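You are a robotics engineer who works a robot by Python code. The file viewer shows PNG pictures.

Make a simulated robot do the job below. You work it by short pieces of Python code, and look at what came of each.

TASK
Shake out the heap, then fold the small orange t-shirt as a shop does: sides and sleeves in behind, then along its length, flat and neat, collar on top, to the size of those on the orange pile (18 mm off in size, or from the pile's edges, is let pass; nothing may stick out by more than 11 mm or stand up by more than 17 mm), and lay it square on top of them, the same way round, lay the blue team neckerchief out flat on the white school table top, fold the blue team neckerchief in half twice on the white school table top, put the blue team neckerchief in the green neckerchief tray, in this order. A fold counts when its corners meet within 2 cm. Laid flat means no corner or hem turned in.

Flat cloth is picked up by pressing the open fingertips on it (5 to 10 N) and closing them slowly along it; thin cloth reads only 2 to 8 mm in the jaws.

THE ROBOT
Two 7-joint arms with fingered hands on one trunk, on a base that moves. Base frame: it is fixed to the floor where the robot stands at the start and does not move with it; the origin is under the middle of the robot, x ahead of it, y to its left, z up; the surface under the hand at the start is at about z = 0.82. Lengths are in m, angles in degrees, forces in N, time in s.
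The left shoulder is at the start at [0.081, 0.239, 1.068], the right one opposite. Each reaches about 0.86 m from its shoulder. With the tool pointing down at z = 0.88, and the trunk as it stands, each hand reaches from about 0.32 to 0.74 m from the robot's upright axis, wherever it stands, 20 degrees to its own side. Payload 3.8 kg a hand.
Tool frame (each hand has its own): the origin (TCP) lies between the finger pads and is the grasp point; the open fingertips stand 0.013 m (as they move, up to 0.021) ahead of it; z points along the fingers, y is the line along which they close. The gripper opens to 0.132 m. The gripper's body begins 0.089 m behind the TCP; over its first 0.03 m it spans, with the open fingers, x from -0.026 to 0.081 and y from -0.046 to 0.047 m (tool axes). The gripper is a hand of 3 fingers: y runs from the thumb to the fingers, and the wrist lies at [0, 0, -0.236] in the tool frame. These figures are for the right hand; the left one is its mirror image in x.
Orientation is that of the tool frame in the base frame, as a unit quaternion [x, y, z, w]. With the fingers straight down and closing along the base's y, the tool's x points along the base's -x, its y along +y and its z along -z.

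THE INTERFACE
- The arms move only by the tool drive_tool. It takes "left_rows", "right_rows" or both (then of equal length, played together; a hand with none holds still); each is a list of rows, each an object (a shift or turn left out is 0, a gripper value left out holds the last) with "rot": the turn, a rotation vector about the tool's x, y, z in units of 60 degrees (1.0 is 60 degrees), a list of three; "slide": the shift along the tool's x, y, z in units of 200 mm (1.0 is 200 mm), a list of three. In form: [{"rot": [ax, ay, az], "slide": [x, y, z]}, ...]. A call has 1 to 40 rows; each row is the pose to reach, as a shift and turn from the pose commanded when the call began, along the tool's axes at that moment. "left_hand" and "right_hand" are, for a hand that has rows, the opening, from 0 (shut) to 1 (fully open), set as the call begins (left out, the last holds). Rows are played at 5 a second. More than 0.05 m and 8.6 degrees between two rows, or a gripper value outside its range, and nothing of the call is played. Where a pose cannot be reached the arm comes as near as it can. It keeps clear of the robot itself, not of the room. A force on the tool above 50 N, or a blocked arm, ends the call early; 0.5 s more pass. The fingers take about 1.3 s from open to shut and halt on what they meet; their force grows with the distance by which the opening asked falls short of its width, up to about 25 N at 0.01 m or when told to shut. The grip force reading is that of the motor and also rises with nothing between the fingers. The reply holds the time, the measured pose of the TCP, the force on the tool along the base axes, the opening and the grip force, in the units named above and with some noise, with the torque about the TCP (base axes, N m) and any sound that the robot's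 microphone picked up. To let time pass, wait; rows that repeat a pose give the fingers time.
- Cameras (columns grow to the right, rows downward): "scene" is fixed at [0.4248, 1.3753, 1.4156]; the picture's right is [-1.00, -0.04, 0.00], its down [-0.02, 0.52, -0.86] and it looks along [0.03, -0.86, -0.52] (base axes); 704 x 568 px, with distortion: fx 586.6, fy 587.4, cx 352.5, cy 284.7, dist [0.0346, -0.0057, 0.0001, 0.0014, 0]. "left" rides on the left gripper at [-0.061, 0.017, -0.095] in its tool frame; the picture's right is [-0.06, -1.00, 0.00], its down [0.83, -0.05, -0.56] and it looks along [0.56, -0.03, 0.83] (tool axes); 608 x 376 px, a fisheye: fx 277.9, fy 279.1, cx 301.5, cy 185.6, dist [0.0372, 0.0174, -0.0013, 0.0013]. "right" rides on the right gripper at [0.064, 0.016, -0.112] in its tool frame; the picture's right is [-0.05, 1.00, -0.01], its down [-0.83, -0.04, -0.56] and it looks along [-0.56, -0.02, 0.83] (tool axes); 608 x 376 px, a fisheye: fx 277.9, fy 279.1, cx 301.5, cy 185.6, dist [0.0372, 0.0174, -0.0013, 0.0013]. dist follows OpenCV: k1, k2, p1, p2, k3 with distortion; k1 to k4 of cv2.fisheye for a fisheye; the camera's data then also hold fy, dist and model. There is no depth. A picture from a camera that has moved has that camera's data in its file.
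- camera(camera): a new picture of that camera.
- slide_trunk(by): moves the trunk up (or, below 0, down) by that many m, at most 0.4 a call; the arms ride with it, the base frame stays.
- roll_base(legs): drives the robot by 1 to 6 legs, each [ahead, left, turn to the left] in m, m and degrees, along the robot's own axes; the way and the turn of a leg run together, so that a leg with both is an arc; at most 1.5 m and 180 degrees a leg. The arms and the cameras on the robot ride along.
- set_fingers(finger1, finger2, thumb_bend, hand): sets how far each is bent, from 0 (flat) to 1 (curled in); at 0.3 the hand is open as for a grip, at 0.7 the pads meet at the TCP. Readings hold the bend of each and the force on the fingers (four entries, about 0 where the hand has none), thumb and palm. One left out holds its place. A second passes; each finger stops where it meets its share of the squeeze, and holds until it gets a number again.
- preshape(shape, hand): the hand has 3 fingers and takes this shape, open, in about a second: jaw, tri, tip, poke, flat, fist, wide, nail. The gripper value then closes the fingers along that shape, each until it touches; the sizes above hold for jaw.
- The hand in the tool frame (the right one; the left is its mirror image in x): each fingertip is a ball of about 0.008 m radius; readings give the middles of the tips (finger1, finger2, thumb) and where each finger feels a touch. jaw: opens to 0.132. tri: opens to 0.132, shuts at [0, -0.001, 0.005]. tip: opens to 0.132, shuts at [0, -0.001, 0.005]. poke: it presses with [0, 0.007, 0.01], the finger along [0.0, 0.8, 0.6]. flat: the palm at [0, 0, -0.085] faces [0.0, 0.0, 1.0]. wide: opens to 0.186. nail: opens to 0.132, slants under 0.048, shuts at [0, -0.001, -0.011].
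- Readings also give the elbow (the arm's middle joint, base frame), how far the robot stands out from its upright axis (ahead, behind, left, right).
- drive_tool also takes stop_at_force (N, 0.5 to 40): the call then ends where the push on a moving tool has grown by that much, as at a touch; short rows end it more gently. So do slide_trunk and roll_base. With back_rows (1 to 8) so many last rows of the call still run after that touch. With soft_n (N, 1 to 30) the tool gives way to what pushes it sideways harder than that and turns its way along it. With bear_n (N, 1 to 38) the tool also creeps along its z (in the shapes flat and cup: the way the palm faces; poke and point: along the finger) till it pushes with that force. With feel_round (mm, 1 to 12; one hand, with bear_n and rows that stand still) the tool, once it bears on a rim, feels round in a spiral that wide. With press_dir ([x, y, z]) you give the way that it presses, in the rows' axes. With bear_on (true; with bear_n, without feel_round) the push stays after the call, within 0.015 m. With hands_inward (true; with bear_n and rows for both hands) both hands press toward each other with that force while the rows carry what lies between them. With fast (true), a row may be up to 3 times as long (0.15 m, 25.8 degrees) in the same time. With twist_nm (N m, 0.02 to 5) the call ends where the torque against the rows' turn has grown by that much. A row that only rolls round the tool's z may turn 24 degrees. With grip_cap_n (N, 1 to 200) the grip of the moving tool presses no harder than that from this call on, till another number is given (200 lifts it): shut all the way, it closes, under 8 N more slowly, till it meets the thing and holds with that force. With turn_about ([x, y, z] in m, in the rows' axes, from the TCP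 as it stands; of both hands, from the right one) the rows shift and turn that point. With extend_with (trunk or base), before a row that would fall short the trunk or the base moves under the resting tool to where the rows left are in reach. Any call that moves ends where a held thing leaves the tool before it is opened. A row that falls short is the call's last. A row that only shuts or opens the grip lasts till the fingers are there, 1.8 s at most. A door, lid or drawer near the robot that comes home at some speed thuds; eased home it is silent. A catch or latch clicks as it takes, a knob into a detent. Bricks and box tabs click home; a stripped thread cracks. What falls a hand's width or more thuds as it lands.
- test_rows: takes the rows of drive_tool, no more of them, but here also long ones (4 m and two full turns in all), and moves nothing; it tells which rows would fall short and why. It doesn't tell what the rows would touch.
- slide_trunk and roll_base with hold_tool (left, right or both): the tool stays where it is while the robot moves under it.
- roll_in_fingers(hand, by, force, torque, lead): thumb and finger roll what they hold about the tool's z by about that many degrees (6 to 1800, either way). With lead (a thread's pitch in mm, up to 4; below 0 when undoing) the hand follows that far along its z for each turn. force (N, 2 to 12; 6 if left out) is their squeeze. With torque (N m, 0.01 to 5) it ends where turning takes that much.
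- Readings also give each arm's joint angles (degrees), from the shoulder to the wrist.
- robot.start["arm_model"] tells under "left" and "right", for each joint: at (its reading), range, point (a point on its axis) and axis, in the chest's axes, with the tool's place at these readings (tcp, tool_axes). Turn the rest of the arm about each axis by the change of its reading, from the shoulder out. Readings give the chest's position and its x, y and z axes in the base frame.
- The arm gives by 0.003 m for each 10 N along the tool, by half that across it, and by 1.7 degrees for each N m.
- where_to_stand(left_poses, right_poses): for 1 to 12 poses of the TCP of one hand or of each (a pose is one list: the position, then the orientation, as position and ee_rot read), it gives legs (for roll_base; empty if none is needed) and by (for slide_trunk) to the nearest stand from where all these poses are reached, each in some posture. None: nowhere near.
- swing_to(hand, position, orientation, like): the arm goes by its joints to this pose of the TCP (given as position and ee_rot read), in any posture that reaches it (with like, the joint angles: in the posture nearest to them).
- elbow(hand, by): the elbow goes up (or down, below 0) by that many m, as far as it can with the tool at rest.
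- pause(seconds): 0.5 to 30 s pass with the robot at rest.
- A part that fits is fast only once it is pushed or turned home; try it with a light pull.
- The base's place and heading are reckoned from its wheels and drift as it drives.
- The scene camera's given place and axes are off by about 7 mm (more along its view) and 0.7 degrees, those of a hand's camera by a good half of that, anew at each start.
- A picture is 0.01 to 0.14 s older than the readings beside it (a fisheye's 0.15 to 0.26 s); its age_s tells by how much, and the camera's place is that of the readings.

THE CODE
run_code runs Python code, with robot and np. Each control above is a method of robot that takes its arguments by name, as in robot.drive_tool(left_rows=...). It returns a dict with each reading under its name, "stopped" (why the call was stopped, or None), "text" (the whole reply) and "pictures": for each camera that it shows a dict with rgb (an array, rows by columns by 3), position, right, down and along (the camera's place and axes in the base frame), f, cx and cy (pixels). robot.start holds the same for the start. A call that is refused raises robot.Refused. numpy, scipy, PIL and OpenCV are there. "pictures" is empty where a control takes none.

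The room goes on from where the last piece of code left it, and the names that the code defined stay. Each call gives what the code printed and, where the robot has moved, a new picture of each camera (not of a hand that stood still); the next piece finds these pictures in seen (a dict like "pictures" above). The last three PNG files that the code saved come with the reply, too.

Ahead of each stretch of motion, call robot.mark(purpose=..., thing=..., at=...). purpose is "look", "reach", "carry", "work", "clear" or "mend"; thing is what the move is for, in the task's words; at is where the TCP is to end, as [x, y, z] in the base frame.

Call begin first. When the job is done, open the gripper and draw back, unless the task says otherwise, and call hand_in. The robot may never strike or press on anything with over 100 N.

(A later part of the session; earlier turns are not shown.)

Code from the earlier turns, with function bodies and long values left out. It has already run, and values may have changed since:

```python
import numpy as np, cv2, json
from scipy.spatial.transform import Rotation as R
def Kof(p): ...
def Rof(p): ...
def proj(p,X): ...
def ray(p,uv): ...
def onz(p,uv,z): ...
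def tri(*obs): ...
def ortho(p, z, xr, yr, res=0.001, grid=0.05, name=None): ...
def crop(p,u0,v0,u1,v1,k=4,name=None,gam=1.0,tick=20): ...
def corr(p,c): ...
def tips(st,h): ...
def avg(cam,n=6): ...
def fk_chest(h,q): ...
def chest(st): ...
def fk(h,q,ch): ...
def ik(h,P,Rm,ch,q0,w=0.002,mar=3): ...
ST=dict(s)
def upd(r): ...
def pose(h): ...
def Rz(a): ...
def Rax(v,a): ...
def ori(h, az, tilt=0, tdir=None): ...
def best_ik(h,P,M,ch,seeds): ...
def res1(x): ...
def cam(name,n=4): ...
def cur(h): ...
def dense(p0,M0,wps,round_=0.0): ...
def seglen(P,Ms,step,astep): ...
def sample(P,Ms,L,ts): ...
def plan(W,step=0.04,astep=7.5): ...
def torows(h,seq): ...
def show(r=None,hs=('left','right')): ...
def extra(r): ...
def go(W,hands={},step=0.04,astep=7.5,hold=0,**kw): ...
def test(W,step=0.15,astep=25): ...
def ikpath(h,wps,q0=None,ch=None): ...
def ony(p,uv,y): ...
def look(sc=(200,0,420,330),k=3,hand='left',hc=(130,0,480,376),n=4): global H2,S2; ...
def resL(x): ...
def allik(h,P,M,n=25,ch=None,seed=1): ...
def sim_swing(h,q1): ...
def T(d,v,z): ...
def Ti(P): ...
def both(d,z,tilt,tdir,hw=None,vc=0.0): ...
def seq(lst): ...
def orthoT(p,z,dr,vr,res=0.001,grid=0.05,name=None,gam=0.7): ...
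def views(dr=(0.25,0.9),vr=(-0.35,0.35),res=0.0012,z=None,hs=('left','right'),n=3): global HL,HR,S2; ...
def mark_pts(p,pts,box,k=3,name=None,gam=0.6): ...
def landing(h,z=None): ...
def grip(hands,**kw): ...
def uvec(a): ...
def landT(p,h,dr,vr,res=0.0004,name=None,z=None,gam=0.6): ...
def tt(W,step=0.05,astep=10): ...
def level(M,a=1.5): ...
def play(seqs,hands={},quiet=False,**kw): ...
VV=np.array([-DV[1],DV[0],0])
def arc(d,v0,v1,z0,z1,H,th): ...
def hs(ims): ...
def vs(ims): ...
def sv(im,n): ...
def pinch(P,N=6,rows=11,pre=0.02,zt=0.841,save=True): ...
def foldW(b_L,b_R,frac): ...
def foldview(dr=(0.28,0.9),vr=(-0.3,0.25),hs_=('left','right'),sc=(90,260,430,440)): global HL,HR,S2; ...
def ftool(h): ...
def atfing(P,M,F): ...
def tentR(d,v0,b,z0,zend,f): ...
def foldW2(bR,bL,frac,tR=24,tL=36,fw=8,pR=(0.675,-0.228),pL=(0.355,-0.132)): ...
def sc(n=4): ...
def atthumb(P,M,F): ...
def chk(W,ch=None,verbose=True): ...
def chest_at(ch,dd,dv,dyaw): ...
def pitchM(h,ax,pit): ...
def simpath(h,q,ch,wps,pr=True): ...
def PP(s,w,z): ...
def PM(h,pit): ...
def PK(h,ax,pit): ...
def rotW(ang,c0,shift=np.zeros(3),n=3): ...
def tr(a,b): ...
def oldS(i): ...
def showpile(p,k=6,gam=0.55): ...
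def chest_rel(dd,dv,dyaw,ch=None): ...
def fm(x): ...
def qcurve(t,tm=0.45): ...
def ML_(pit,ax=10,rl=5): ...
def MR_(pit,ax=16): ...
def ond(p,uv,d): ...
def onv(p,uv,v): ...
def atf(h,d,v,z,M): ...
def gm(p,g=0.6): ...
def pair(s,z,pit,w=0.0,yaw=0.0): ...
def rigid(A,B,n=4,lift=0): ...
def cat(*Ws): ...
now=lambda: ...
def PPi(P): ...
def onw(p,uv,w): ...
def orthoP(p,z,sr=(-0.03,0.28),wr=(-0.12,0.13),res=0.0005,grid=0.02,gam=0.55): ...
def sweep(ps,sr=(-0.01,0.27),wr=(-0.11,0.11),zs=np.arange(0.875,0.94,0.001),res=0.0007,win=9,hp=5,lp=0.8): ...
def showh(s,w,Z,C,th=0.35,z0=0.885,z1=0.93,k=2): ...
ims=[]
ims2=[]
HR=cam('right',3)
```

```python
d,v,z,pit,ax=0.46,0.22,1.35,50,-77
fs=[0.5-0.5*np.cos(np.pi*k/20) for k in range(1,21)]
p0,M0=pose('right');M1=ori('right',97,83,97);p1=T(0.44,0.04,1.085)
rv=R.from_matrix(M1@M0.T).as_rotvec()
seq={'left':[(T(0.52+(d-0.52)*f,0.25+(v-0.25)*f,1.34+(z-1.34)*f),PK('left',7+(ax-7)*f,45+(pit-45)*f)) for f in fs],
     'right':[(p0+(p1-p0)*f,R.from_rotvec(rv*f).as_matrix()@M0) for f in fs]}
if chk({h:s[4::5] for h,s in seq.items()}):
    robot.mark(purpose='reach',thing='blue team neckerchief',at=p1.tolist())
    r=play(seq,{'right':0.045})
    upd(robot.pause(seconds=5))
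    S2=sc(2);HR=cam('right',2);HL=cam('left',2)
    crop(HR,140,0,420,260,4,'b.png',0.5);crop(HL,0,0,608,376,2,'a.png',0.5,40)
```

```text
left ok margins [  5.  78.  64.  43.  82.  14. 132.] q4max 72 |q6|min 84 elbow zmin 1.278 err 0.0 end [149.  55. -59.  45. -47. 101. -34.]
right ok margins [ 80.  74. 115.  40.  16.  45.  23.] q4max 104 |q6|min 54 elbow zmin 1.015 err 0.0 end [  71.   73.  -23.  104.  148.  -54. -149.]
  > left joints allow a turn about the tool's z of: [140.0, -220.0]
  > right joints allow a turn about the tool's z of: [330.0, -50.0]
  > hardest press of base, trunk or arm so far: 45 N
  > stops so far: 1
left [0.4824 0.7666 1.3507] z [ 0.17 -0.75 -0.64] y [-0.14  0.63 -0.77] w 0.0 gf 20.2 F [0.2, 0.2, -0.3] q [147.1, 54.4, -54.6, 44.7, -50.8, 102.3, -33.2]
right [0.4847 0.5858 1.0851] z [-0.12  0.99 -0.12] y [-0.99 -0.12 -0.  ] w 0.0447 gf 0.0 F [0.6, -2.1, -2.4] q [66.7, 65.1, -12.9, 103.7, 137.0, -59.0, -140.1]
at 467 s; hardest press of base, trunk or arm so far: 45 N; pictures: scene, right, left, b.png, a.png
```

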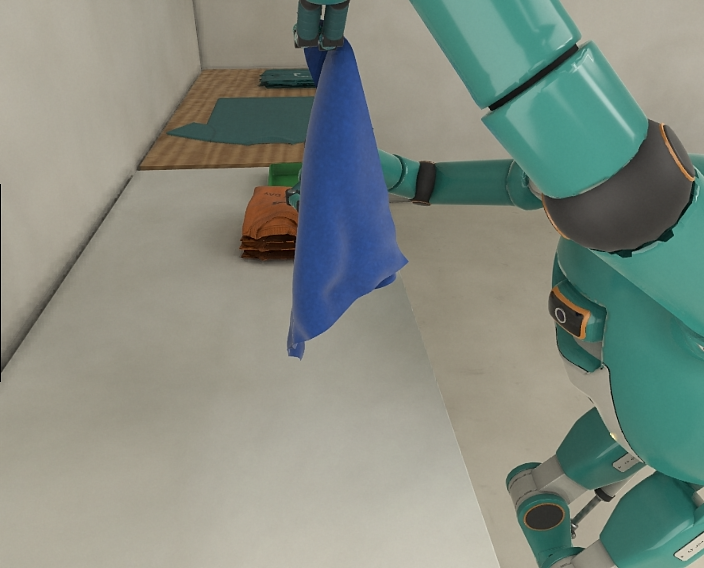

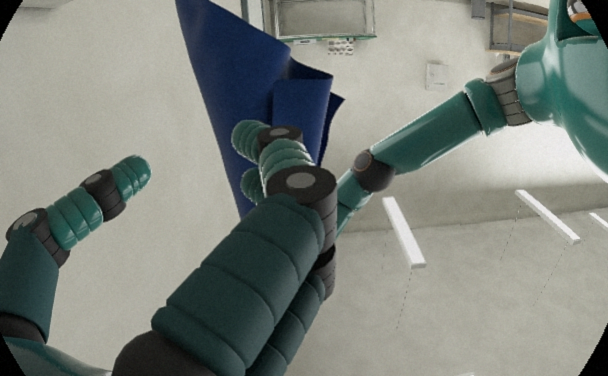

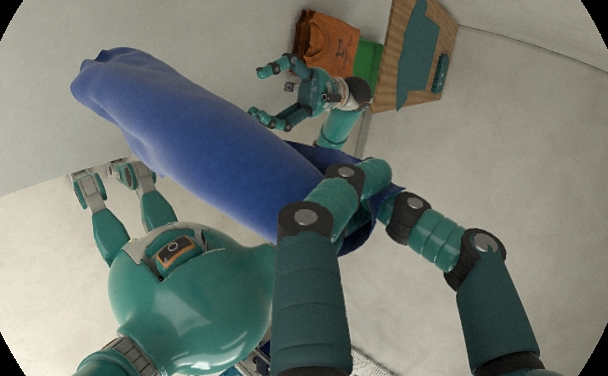

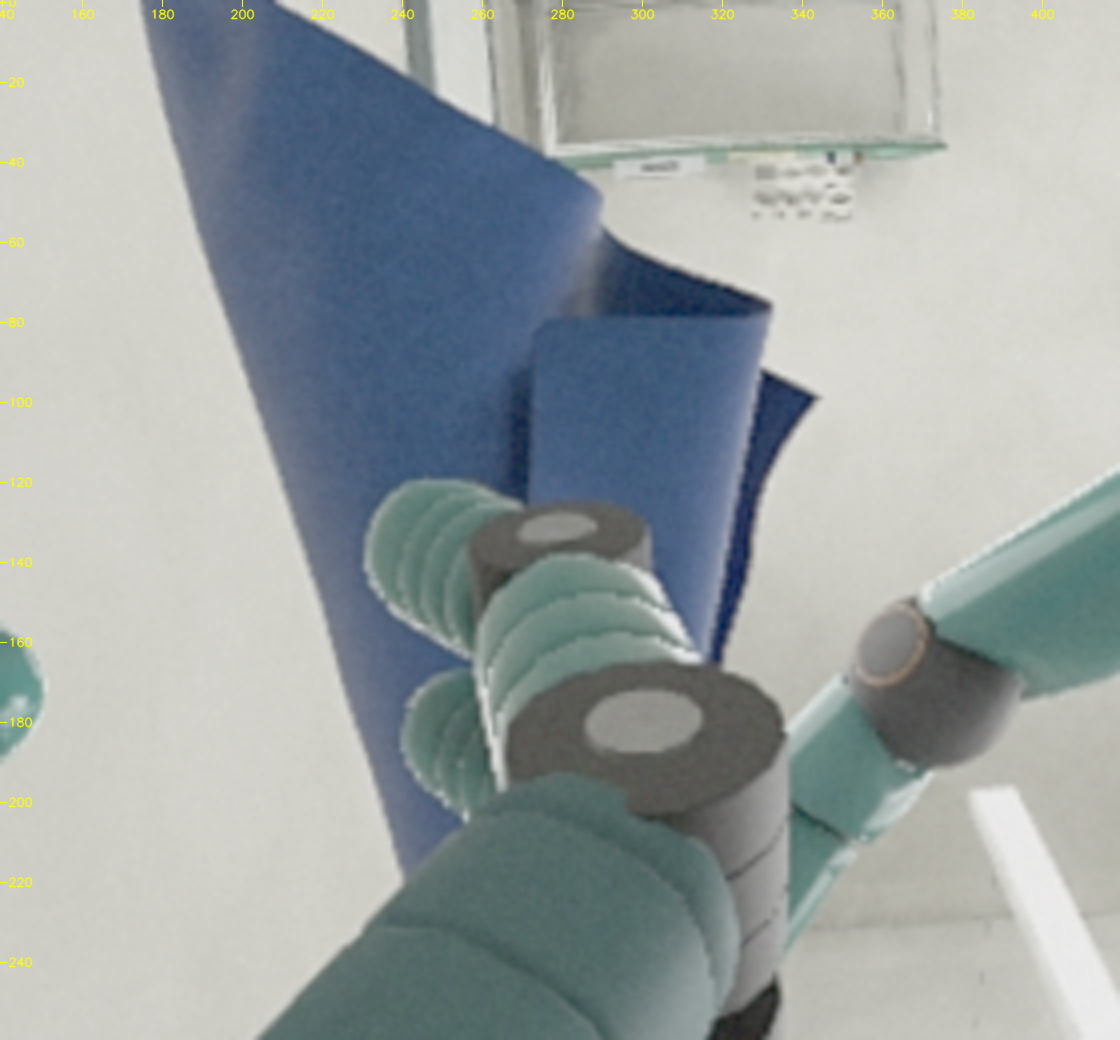

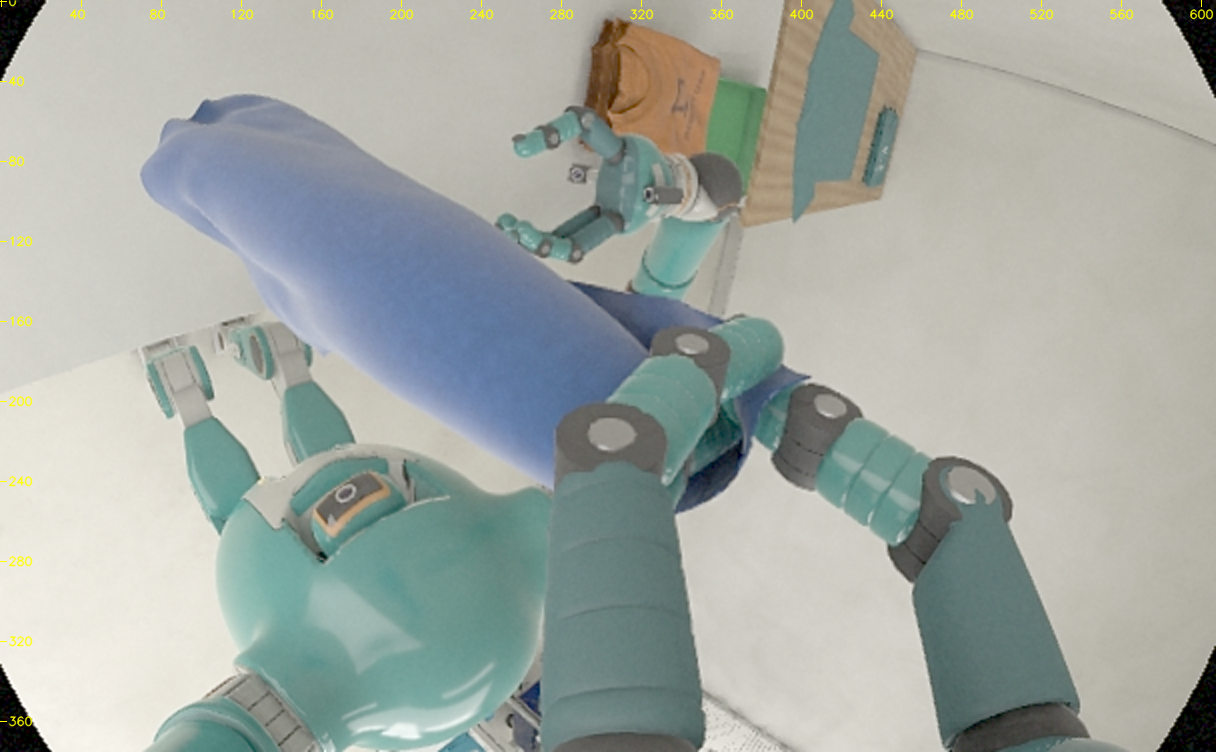

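```python
upd(robot.pause(seconds=4))
ims=[];ims2=[]
for i in range(4):
    HR=cam('right',1);S2=sc(1)
    ims.append(crop(HR,220,0,390,180,2,None,0.5));ims2.append(crop(S2,270,180,440,370,2,None,0.6))
    upd(robot.pause(seconds=0.5))
sv(vs([hs(ims),hs(ims2)]),'a.png')
HR=cam('right',2);S2=sc(2)
sv(hs([crop(HR,230,20,380,180,5,None,0.45),crop(S2,320,180,440,340,5,None,0.6)]),'b.png')
```

```text
at 473 s; hardest press of base, trunk or arm so far: 45 N; pictures: scene, a.png, b.png
```

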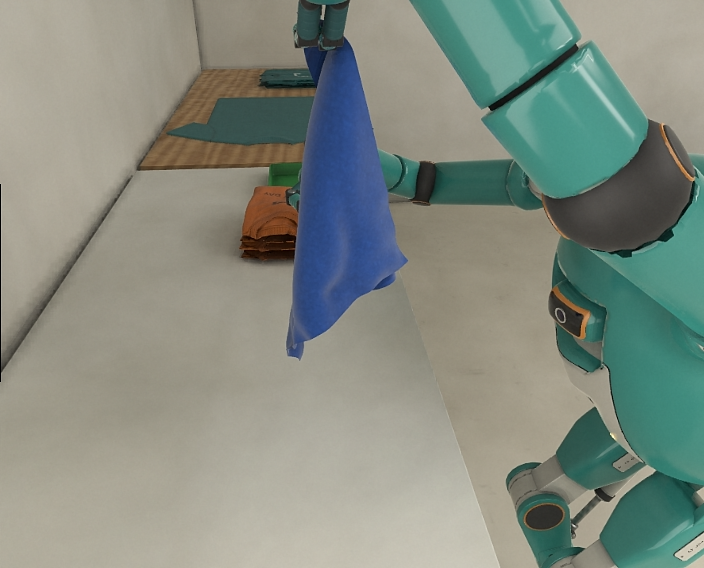

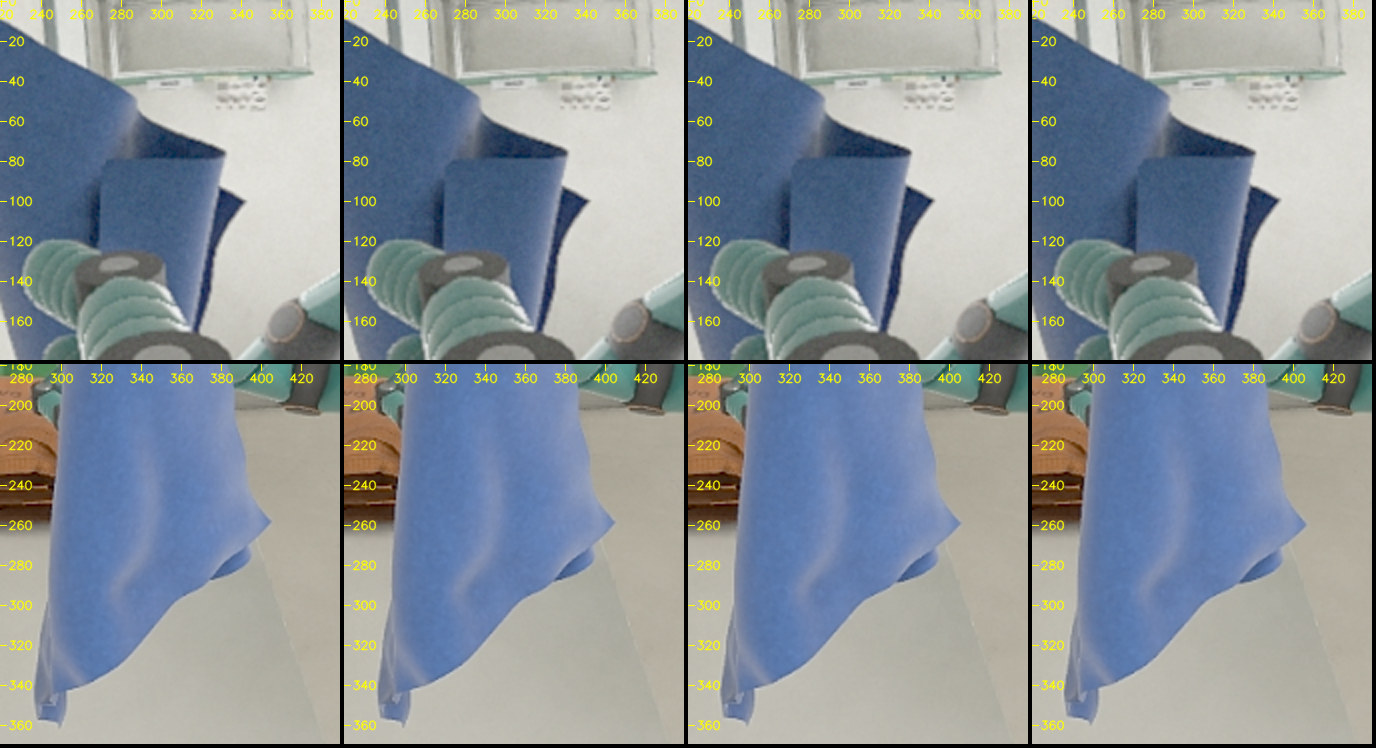

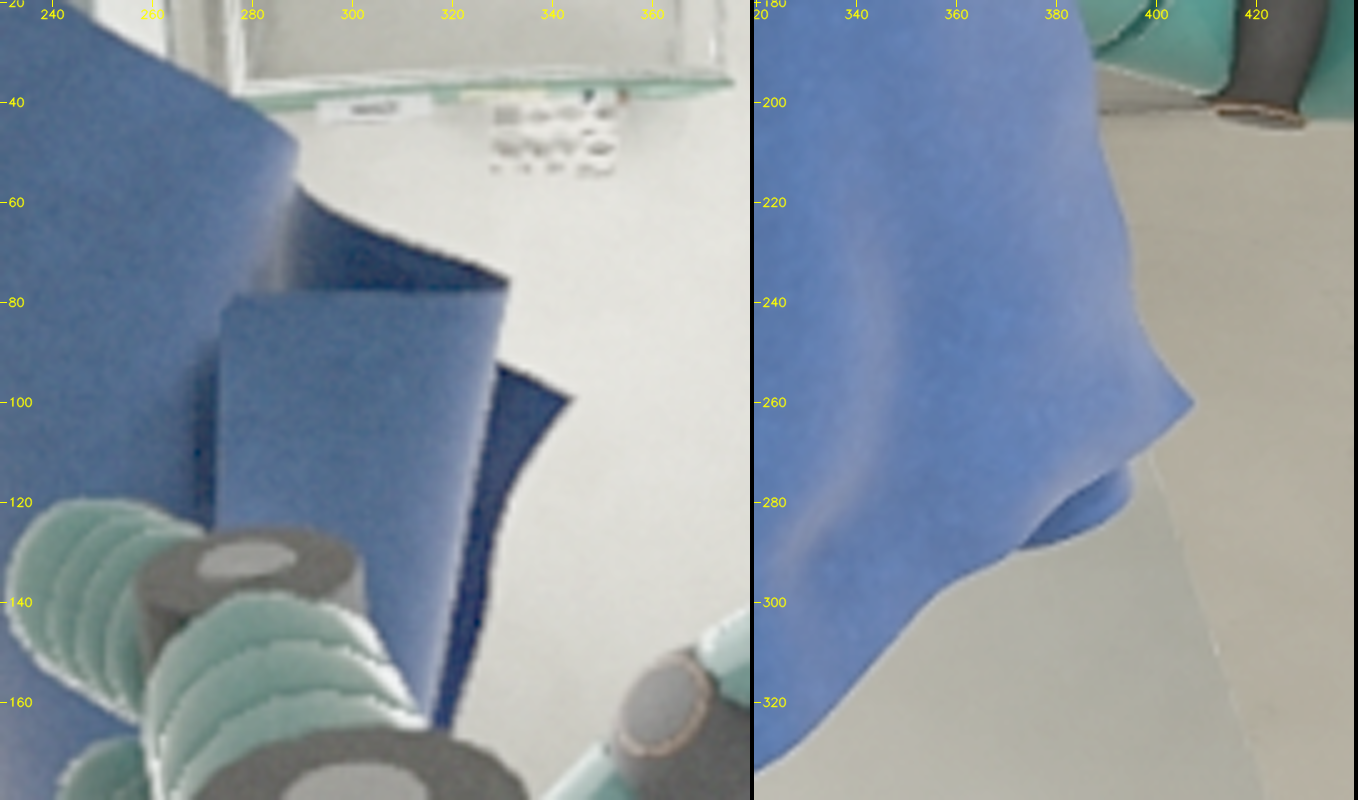

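```python
HL=cam('left',2)
X,e=tri((S2,(407.5,260)),(HR,(344,99)));print('Q1',Ti(X),e,np.linalg.norm(X-pose('left')[0]))
X2,e=tri((S2,(395,278)),(HR,(331,76)));print('fold',Ti(X2),e)
print(Ti(HR['position']),Ti(S2['position']),Ti(HL['position']))
print('Q1 in L',proj(HL,X),'fold',proj(HL,X2))
crop(HL,60,30,300,230,4,'a.png',0.5)
# epipolar candidates
for v in (0.14,0.17,0.2,0.23,0.26):
    P=onv(HR,(344,99),v);print(v,Ti(P).round(3),np.round(proj(S2,P)),np.round(proj(HL,P)))
```

```text
Q1 [0.3478 0.1949 1.0828] [0.0047, 0.0047] 0.2913878503987744
fold [0.3613 0.2006 1.061 ] [0.0067, 0.0067]
[ 0.3819 -0.0688  1.0417] [0.4791 0.8378 1.4207] [0.5237 0.3307 1.3925]
Q1 in L [[171.9928 176.6184]] fold [[160.326  162.7822]]
0.14 [ 0.254 -0.386  1.077] [[405. 132.]] [[365. 148.]]
0.17 [ 0.254 -0.356  1.082] [[408. 133.]] [[361. 151.]]
0.2 [ 0.253 -0.325  1.087] [[411. 135.]] [[358. 154.]]
0.23 [ 0.252 -0.295  1.092] [[414. 137.]] [[354. 158.]]
0.26 [ 0.252 -0.265  1.097] [[418. 139.]] [[350. 161.]]
at 473 s; hardest press of base, trunk or arm so far: 45 N; pictures: a.png
```

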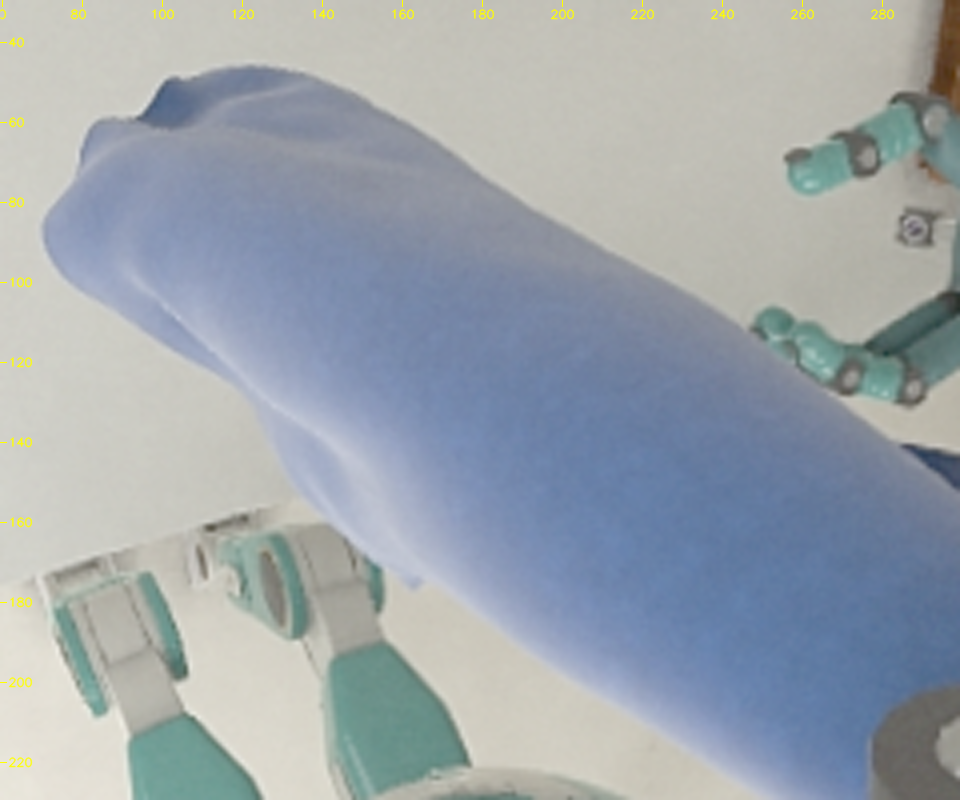

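```python
for obs in ([(S2,(407.5,260)),(HL,(163,176.5))],[(HR,(344,99)),(HL,(163,176.5))],[(S2,(407.5,260)),(HR,(344,99)),(HL,(163,176.5))]):
    X,e=tri(*obs);print(Ti(X),e,np.linalg.norm(X-pose('left')[0]))
for t in tips(ST,'right'): print(Ti(t).round(3),proj(S2,t),proj(HL,t))
for t in tips(ST,'left'): print(Ti(t).round(3),proj(S2,t),proj(HR,t))
sv(hs([crop(S2,270,0,370,80,6,None,0.7,10),crop(S2,270,150,340,230,6,None,0.7,10)]),'a.png')
```

```text
[0.354  0.2091 1.0865] [0.0002, 0.0002] 0.2847220692161237
[0.3473 0.2063 1.0849] [0.0054, 0.0054] 0.28886417348214344
[0.3494 0.2058 1.085 ] [0.0037, 0.0071, 0.004] 0.2879888922856518
[0.409 0.044 1.073] [[350.4602 218.1724]] [[254.7342 112.0959]]
[0.41  0.047 1.097] [[349.8523 203.5346]] [[263.7783 115.4075]]
[0.471 0.044 1.085] [[308.0994 211.8108]] [[263.1963  74.0227]]
[0.473 0.216 1.349] [[300.31    28.4314]] [[253.6448 286.4053]]
[0.449 0.216 1.346] [[324.9681  31.4857]] [[269.0823 285.0676]]
[0.461 0.213 1.353] [[312.2027  23.6279]] [[261.525  289.4881]]
at 473 s; hardest press of base, trunk or arm so far: 45 N; pictures: a.png
```

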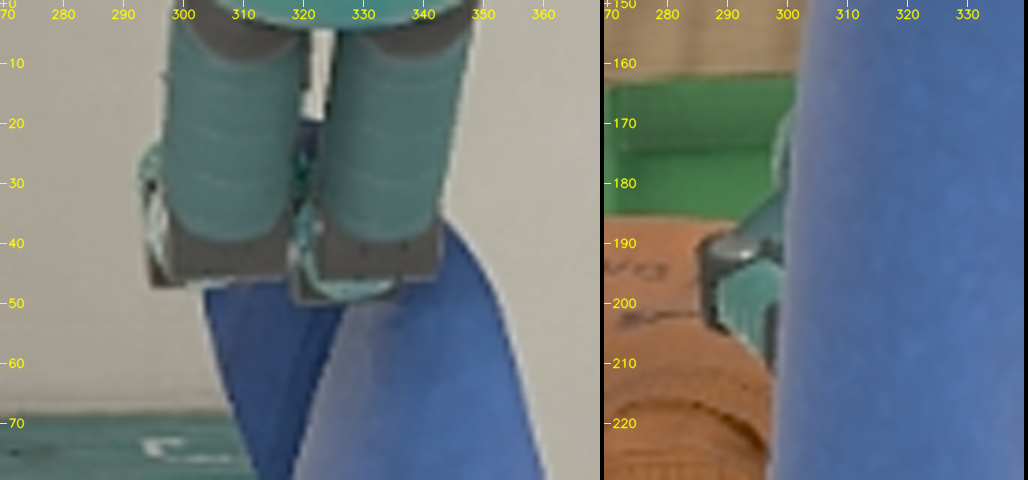

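```python
Q1=T(0.352,0.207,1.086);PL,ML=pose('left');q1l=ML.T@(Q1-PL)
for (d,v,ax) in ((0.56,0.22,-27),(0.58,0.24,-27),(0.55,0.24,-22)):
    M=PK('left',ax,50);P=T(d,v,1.35);Q=P+M@q1l
    print(d,v,ax,Ti(Q).round(3))
    chk({'left':[(P,M)]})
    az=ax+77+7
    u=np.array([np.cos(np.radians(az)),np.sin(np.radians(az)),0])
    for tl in (90,80):
        Mr=ori('right',az,tl,az)
        chk({'right':[(Q-0.08*u,Mr),(Q+0.015*u+[0,0,0.012],Mr)]})
```

```text
0.56 0.22 -27 [0.501 0.129 1.085]
left ok margins [ 16.  78.  77.  47.  87.  18. 145.] q4max 58 |q6|min 82 elbow zmin 1.276 err 0.0 end [154.  55. -70.  57. -77.  82.  10.]
right BAD margins [ 99.  63. 120.   9.  32.  70.  38.] q4max 135 |q6|min 11 elbow zmin 0.916 err 0.0 end [ 71.  46. -21. 124.  41. -44. -62.]
right BAD margins [ 88.  64. 119.  10.  33.  66.  40.] q4max 134 |q6|min 22 elbow zmin 0.988 err 0.0 end [ 82.  55. -28. 123.  50. -49. -56.]
0.58 0.24 -27 [0.521 0.149 1.085]
left ok margins [ 17.  77.  77.  45.  88.  17. 144.] q4max 52 |q6|min 82 elbow zmin 1.277 err 0.0 end [153.  54. -70.  51. -76.  82.   4.]
right BAD margins [ 96.  64. 125.  12.  33.  70.  38.] q4max 132 |q6|min 22 elbow zmin 0.906 err 0.0 end [ 74.  41. -22. 119.  40. -45. -66.]
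right BAD margins [ 85.  70. 117.  13.  33.  66.  40.] q4max 131 |q6|min 27 elbow zmin 0.983 err 0.0 end [ 85.  51. -30. 117.  48. -49. -58.]
0.55 0.24 -22 [0.499 0.144 1.085]
left ok margins [ 16.  80.  76.  48.  85.  18. 146.] q4max 63 |q6|min 83 elbow zmin 1.275 err 0.0 end [154.  58. -71.  63. -79.  83.  16.]
right BAD margins [ 98.  67. 127.  12.  33.  71.  38.] q4max 132 |q6|min 25 elbow zmin 0.912 err 0.0 end [ 72.  44. -20. 121.  49. -42. -71.]
right BAD margins [ 87.  69. 118.  13.  34.  69.  41.] q4max 131 |q6|min 29 elbow zmin 0.989 err 0.0 end [ 83.  54. -29. 120.  56. -46. -63.]
at 473 s; hardest press of base, trunk or arm so far: 45 N; pictures: scene
```

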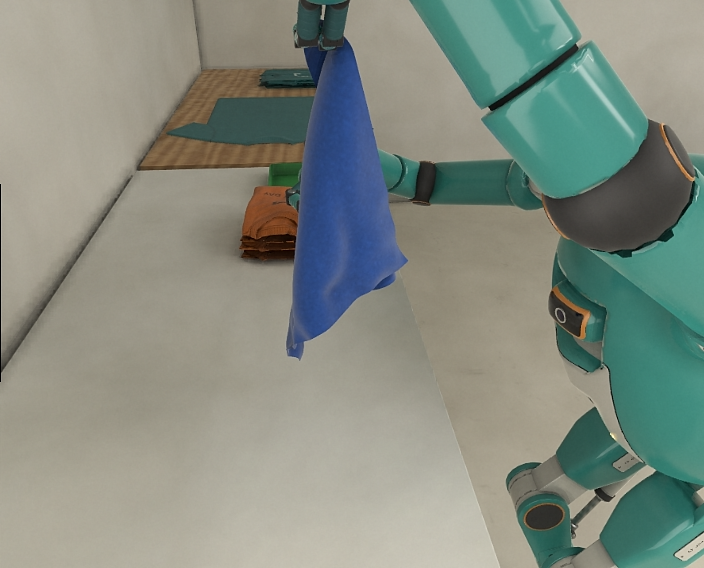

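```python
for (d,v,ax) in ((0.54,0.26,-7),(0.54,0.26,-14)):
    M=PK('left',ax,50);P=T(d,v,1.35);Q=P+M@q1l
    print(d,v,ax,Ti(Q).round(3))
    chk({'left':[(P,M)]})
    az=ax+77+7+5
    u=np.array([np.cos(np.radians(az)),np.sin(np.radians(az)),0])
    for tl in (90,83):
        Mr=ori('right',az,tl,az)
        chk({'right':[(Q-0.10*u,Mr),(Q+0.015*u+[0,0,0.012],Mr)]})
```

```text
0.54 0.26 -7 [0.515 0.154 1.085]
left ok margins [ 12.  81.  72.  50.  77.  18. 139.] q4max 70 |q6|min 84 elbow zmin 1.274 err 0.0 end [158.  59. -75.  69. -87.  87.  33.]
right BAD margins [ 87.  77. 113.  36.  31.  67.  34.] q4max 108 |q6|min 29 elbow zmin 0.964 err 0.0 end [  83.   54.  -34.  102.  114.  -29. -124.]
right BAD margins [ 82.  79. 111.  37.  33.  66.  37.] q4max 107 |q6|min 34 elbow zmin 0.984 err 0.0 end [  88.   56.  -36.  101.  110.  -34. -116.]
0.54 0.26 -14 [0.503 0.158 1.085]
left ok margins [ 14.  81.  75.  50.  80.  18. 147.] q4max 68 |q6|min 84 elbow zmin 1.274 err 0.0 end [156.  61. -72.  68. -84.  85.  25.]
right BAD margins [ 82.  74. 101.  24.  32.  69.  36.] q4max 120 |q6|min 14 elbow zmin 0.973 err 0.0 end [ 88.  63. -46. 111.  89. -14. -93.]
right BAD margins [ 80.  71. 105.  25.  33.  68.  38.] q4max 119 |q6|min 25 elbow zmin 0.985 err 0.0 end [ 90.  61. -42. 110.  88. -26. -91.]
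at 473 s; hardest press of base, trunk or arm so far: 45 N; pictures: scene
```

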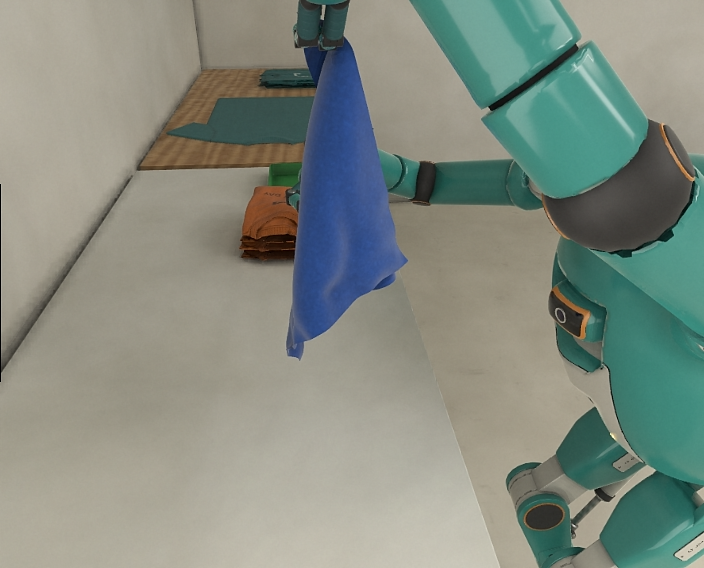

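```python
def ease(Wd,n):
    fs=[0.5-0.5*np.cos(np.pi*k/n) for k in range(1,n+1)];o={}
    for h,(p1,M1) in Wd.items():
        p0,M0=pose(h);rv=R.from_matrix(M1@M0.T).as_rotvec()
        o[h]=[(p0+(p1-p0)*f,R.from_rotvec(rv*f).as_matrix()@M0) for f in fs]
    return o
M=PK('left',-7,50);P=T(0.54,0.26,1.35);Q=P+M@q1l;az=82
u=np.array([np.cos(np.radians(az)),np.sin(np.radians(az)),0]);Mr=ori('right',az,83,az)
seq=ease({'left':(P,M),'right':(Q-0.10*u+[0,0,0.02],Mr)},24)
print(tt({h:s[3::4] for h,s in seq.items()}))
pts=simpath('right',np.array(ST['right_joint angles']),chest(ST),[(Q-0.1*u,Mr)],False) if False else None
robot.mark(purpose='reach',thing='blue team neckerchief',at=seq['right'][-1][0].tolist())
r=play(seq,{'right':0.04})
upd(robot.pause(seconds=5))
S2=sc(2);HR=cam('right',2);HL=cam('left',2)
print(Ti(ST['right_elbow']))
crop(HR,120,0,400,260,4,'b.png',0.5);crop(HL,0,0,608,376,2,'a.png',0.5,40)
```

```text
['every row is in reach']
  > left joints allow a turn about the tool's z of: [200.0, -140.0]
  > right joints allow a turn about the tool's z of: [320.0, -50.0]
  > hardest press of base, trunk or arm so far: 45 N
  > stops so far: 1
left [0.5574 0.8164 1.3504] z [ 0.76 -0.1  -0.64] y [-0.64  0.08 -0.77] w 0.0 gf 19.7 F [-0.3, 0.3, 0.0] q [156.8, 58.9, -71.8, 69.0, -88.9, 88.0, 33.0]
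right [0.5316 0.6102 1.1048] z [ 0.14  0.98 -0.12] y [-0.99  0.14  0.  ] w 0.0412 gf 0.1 F [0.5, -2.1, -2.4] q [72.8, 69.1, -19.8, 107.3, 124.8, -41.9, -126.0]
[ 0.2301 -0.351   1.005 ]
at 483 s; hardest press of base, trunk or arm so far: 45 N; pictures: scene, right, left, b.png, a.png
```

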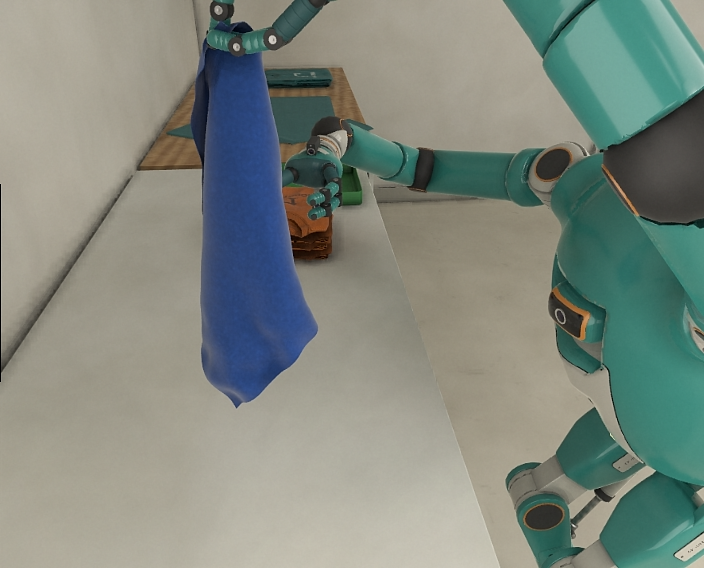

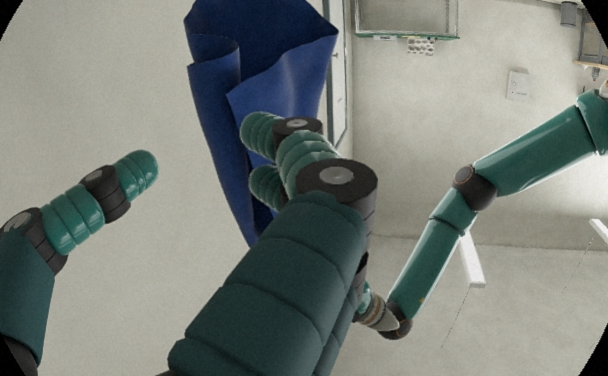

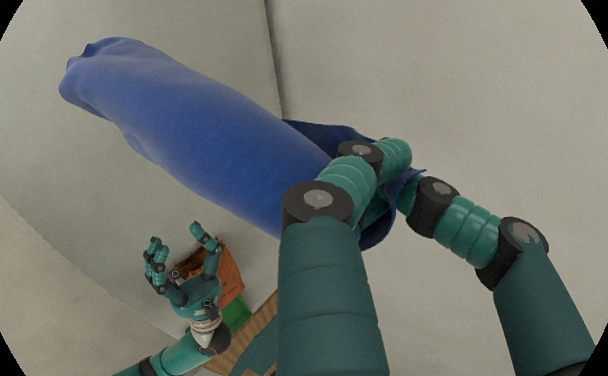

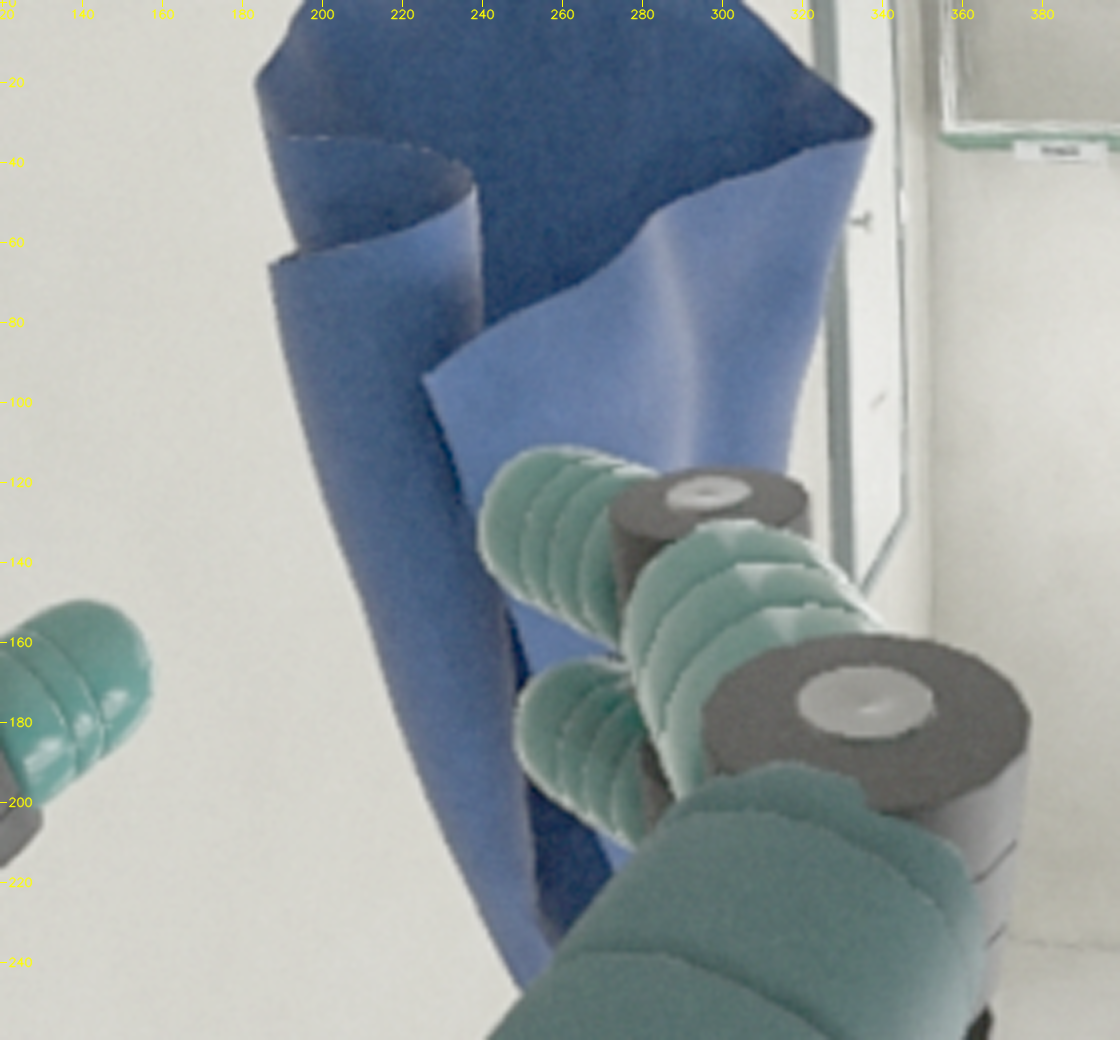

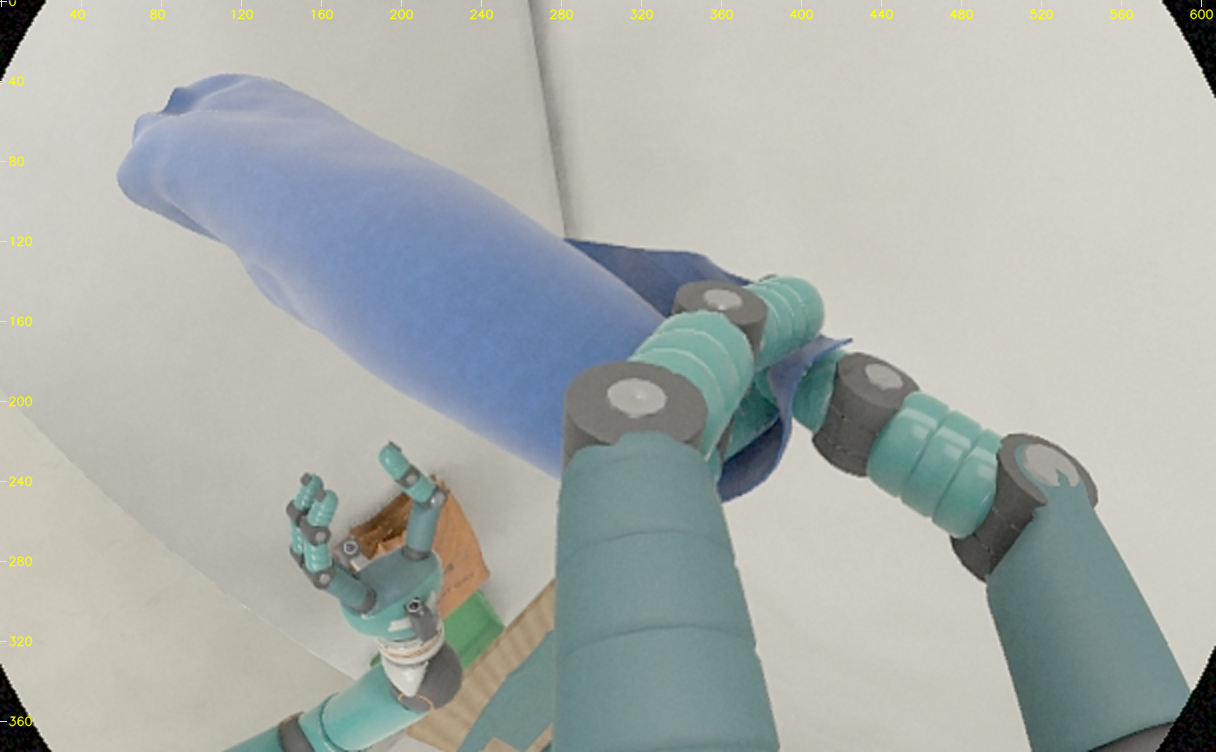

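```python
print('pred',Ti(Q),proj(HR,Q),proj(HL,Q))
A,e=tri((S2,(318.5,329)),(HR,(338,30)));print('shoulder',Ti(A),e)
for v in (0.14,0.16,0.18,0.2,0.22):
    o=HR['position'];dv=ray(HR,(225,93))[0];t=(v-Ti(o)[1])/(dv@VV);X=o+t*dv
    print(v,Ti(X).round(3),round(np.linalg.norm(X-pose('left')[0]),3),np.round(proj(HL,X)),np.round(proj(S2,X)))
for uv in ((187,66),(238,46),(283,52),(184,20)):
  print(uv)
  for v in (0.18,0.21,0.24):
    o=HR['position'];dv=ray(HR,uv)[0];t=(v-Ti(o)[1])/(dv@VV);X=o+t*dv
    print('  ',v,Ti(X).round(3),round(np.linalg.norm(X-pose('left')[0]),3))
crop(HL,60,30,300,260,4,'a.png',0.5)
```

```text
pred [0.5155 0.1544 1.0853] [[234.6818  86.7881]] [[159.2616 171.9397]]
shoulder [0.4629 0.2854 1.0429] [0.0045, 0.0045]
0.14 [0.516 0.14  1.087] 0.29 [[165. 181.]] [[276. 240.]]
0.16 [0.528 0.16  1.09 ] 0.279 [[167. 164.]] [[266. 246.]]
0.18 [0.54  0.18  1.093] 0.27 [[170. 146.]] [[255. 252.]]
0.2 [0.552 0.2   1.095] 0.262 [[173. 127.]] [[244. 258.]]
0.22 [0.564 0.22  1.098] 0.257 [[176. 107.]] [[232. 264.]]
(187, 66)
   0.18 [0.575 0.18  1.065] 0.298
   0.21 [0.598 0.21  1.065] 0.295
   0.24 [0.621 0.24  1.065] 0.297
(238, 46)
   0.18 [0.523 0.18  1.055] 0.306
   0.21 [0.538 0.21  1.054] 0.301
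   0.24 [0.554 0.24  1.052] 0.299
(283, 52)
   0.18 [0.486 0.18  1.064] 0.302
   0.21 [0.496 0.21  1.064] 0.294
   0.24 [0.506 0.24  1.063] 0.29
(184, 20)
   0.18 [0.572 0.18  1.025] 0.336
   0.21 [0.595 0.21  1.019] 0.339
   0.24 [0.617 0.24  1.014] 0.346
at 483 s; hardest press of base, trunk or arm so far: 45 N; pictures: a.png
```

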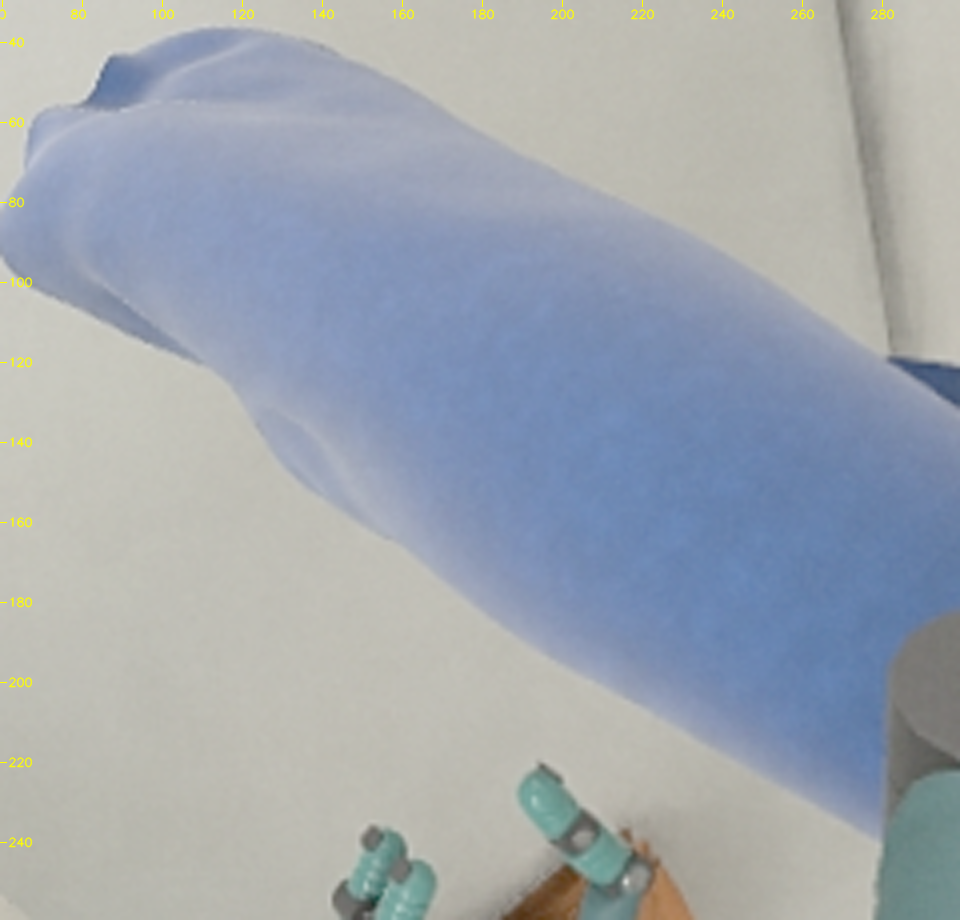

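```python
HR1=cam('right',2)
Q=T(0.524,0.153,1.089);az=104
u=np.array([np.cos(np.radians(az)),np.sin(np.radians(az)),0]);Mr=ori('right',az,85,az)
seq=ease({'right':(Q-0.05*u+[0,0,0.009],Mr)},7)
chk({'right':[seq['right'][-1],(Q+0.015*u+[0,0,0.009],Mr)]})
robot.mark(purpose='reach',thing='blue team neckerchief',at=(Q+0.013*u+[0,0,0.009]).tolist())
r=play(seq,{'right':0.034})
HR=cam('right',2);S2=sc(2)
print(Ti(ST['right_elbow']))
sv(hs([crop(HR1,130,0,350,230,4,None,0.5),crop(HR,100,0,320,230,4,None,0.5)]),'b.png')
```

```text
right BAD margins [ 79.  66. 120.  50.  30.  45.  24.] q4max 94 |q6|min 55 elbow zmin 0.988 err 0.0 end [  91.   43.  -27.   75.  131.  -66. -146.]
  > right joints allow a turn about the tool's z of: [330.0, -30.0]
  > hardest press of base, trunk or arm so far: 45 N
  > stops so far: 1
right [0.5657 0.6596 1.0981] z [-0.25  0.96 -0.09] y [-0.97 -0.25 -0.  ] w 0.0344 gf 0.1 F [0.7, -1.6, -2.2] q [88.6, 48.0, -24.0, 72.2, 134.7, -72.8, -149.1]
[ 0.3111 -0.2418  0.9949]
at 485 s; hardest press of base, trunk or arm so far: 45 N; pictures: scene, right, b.png
```

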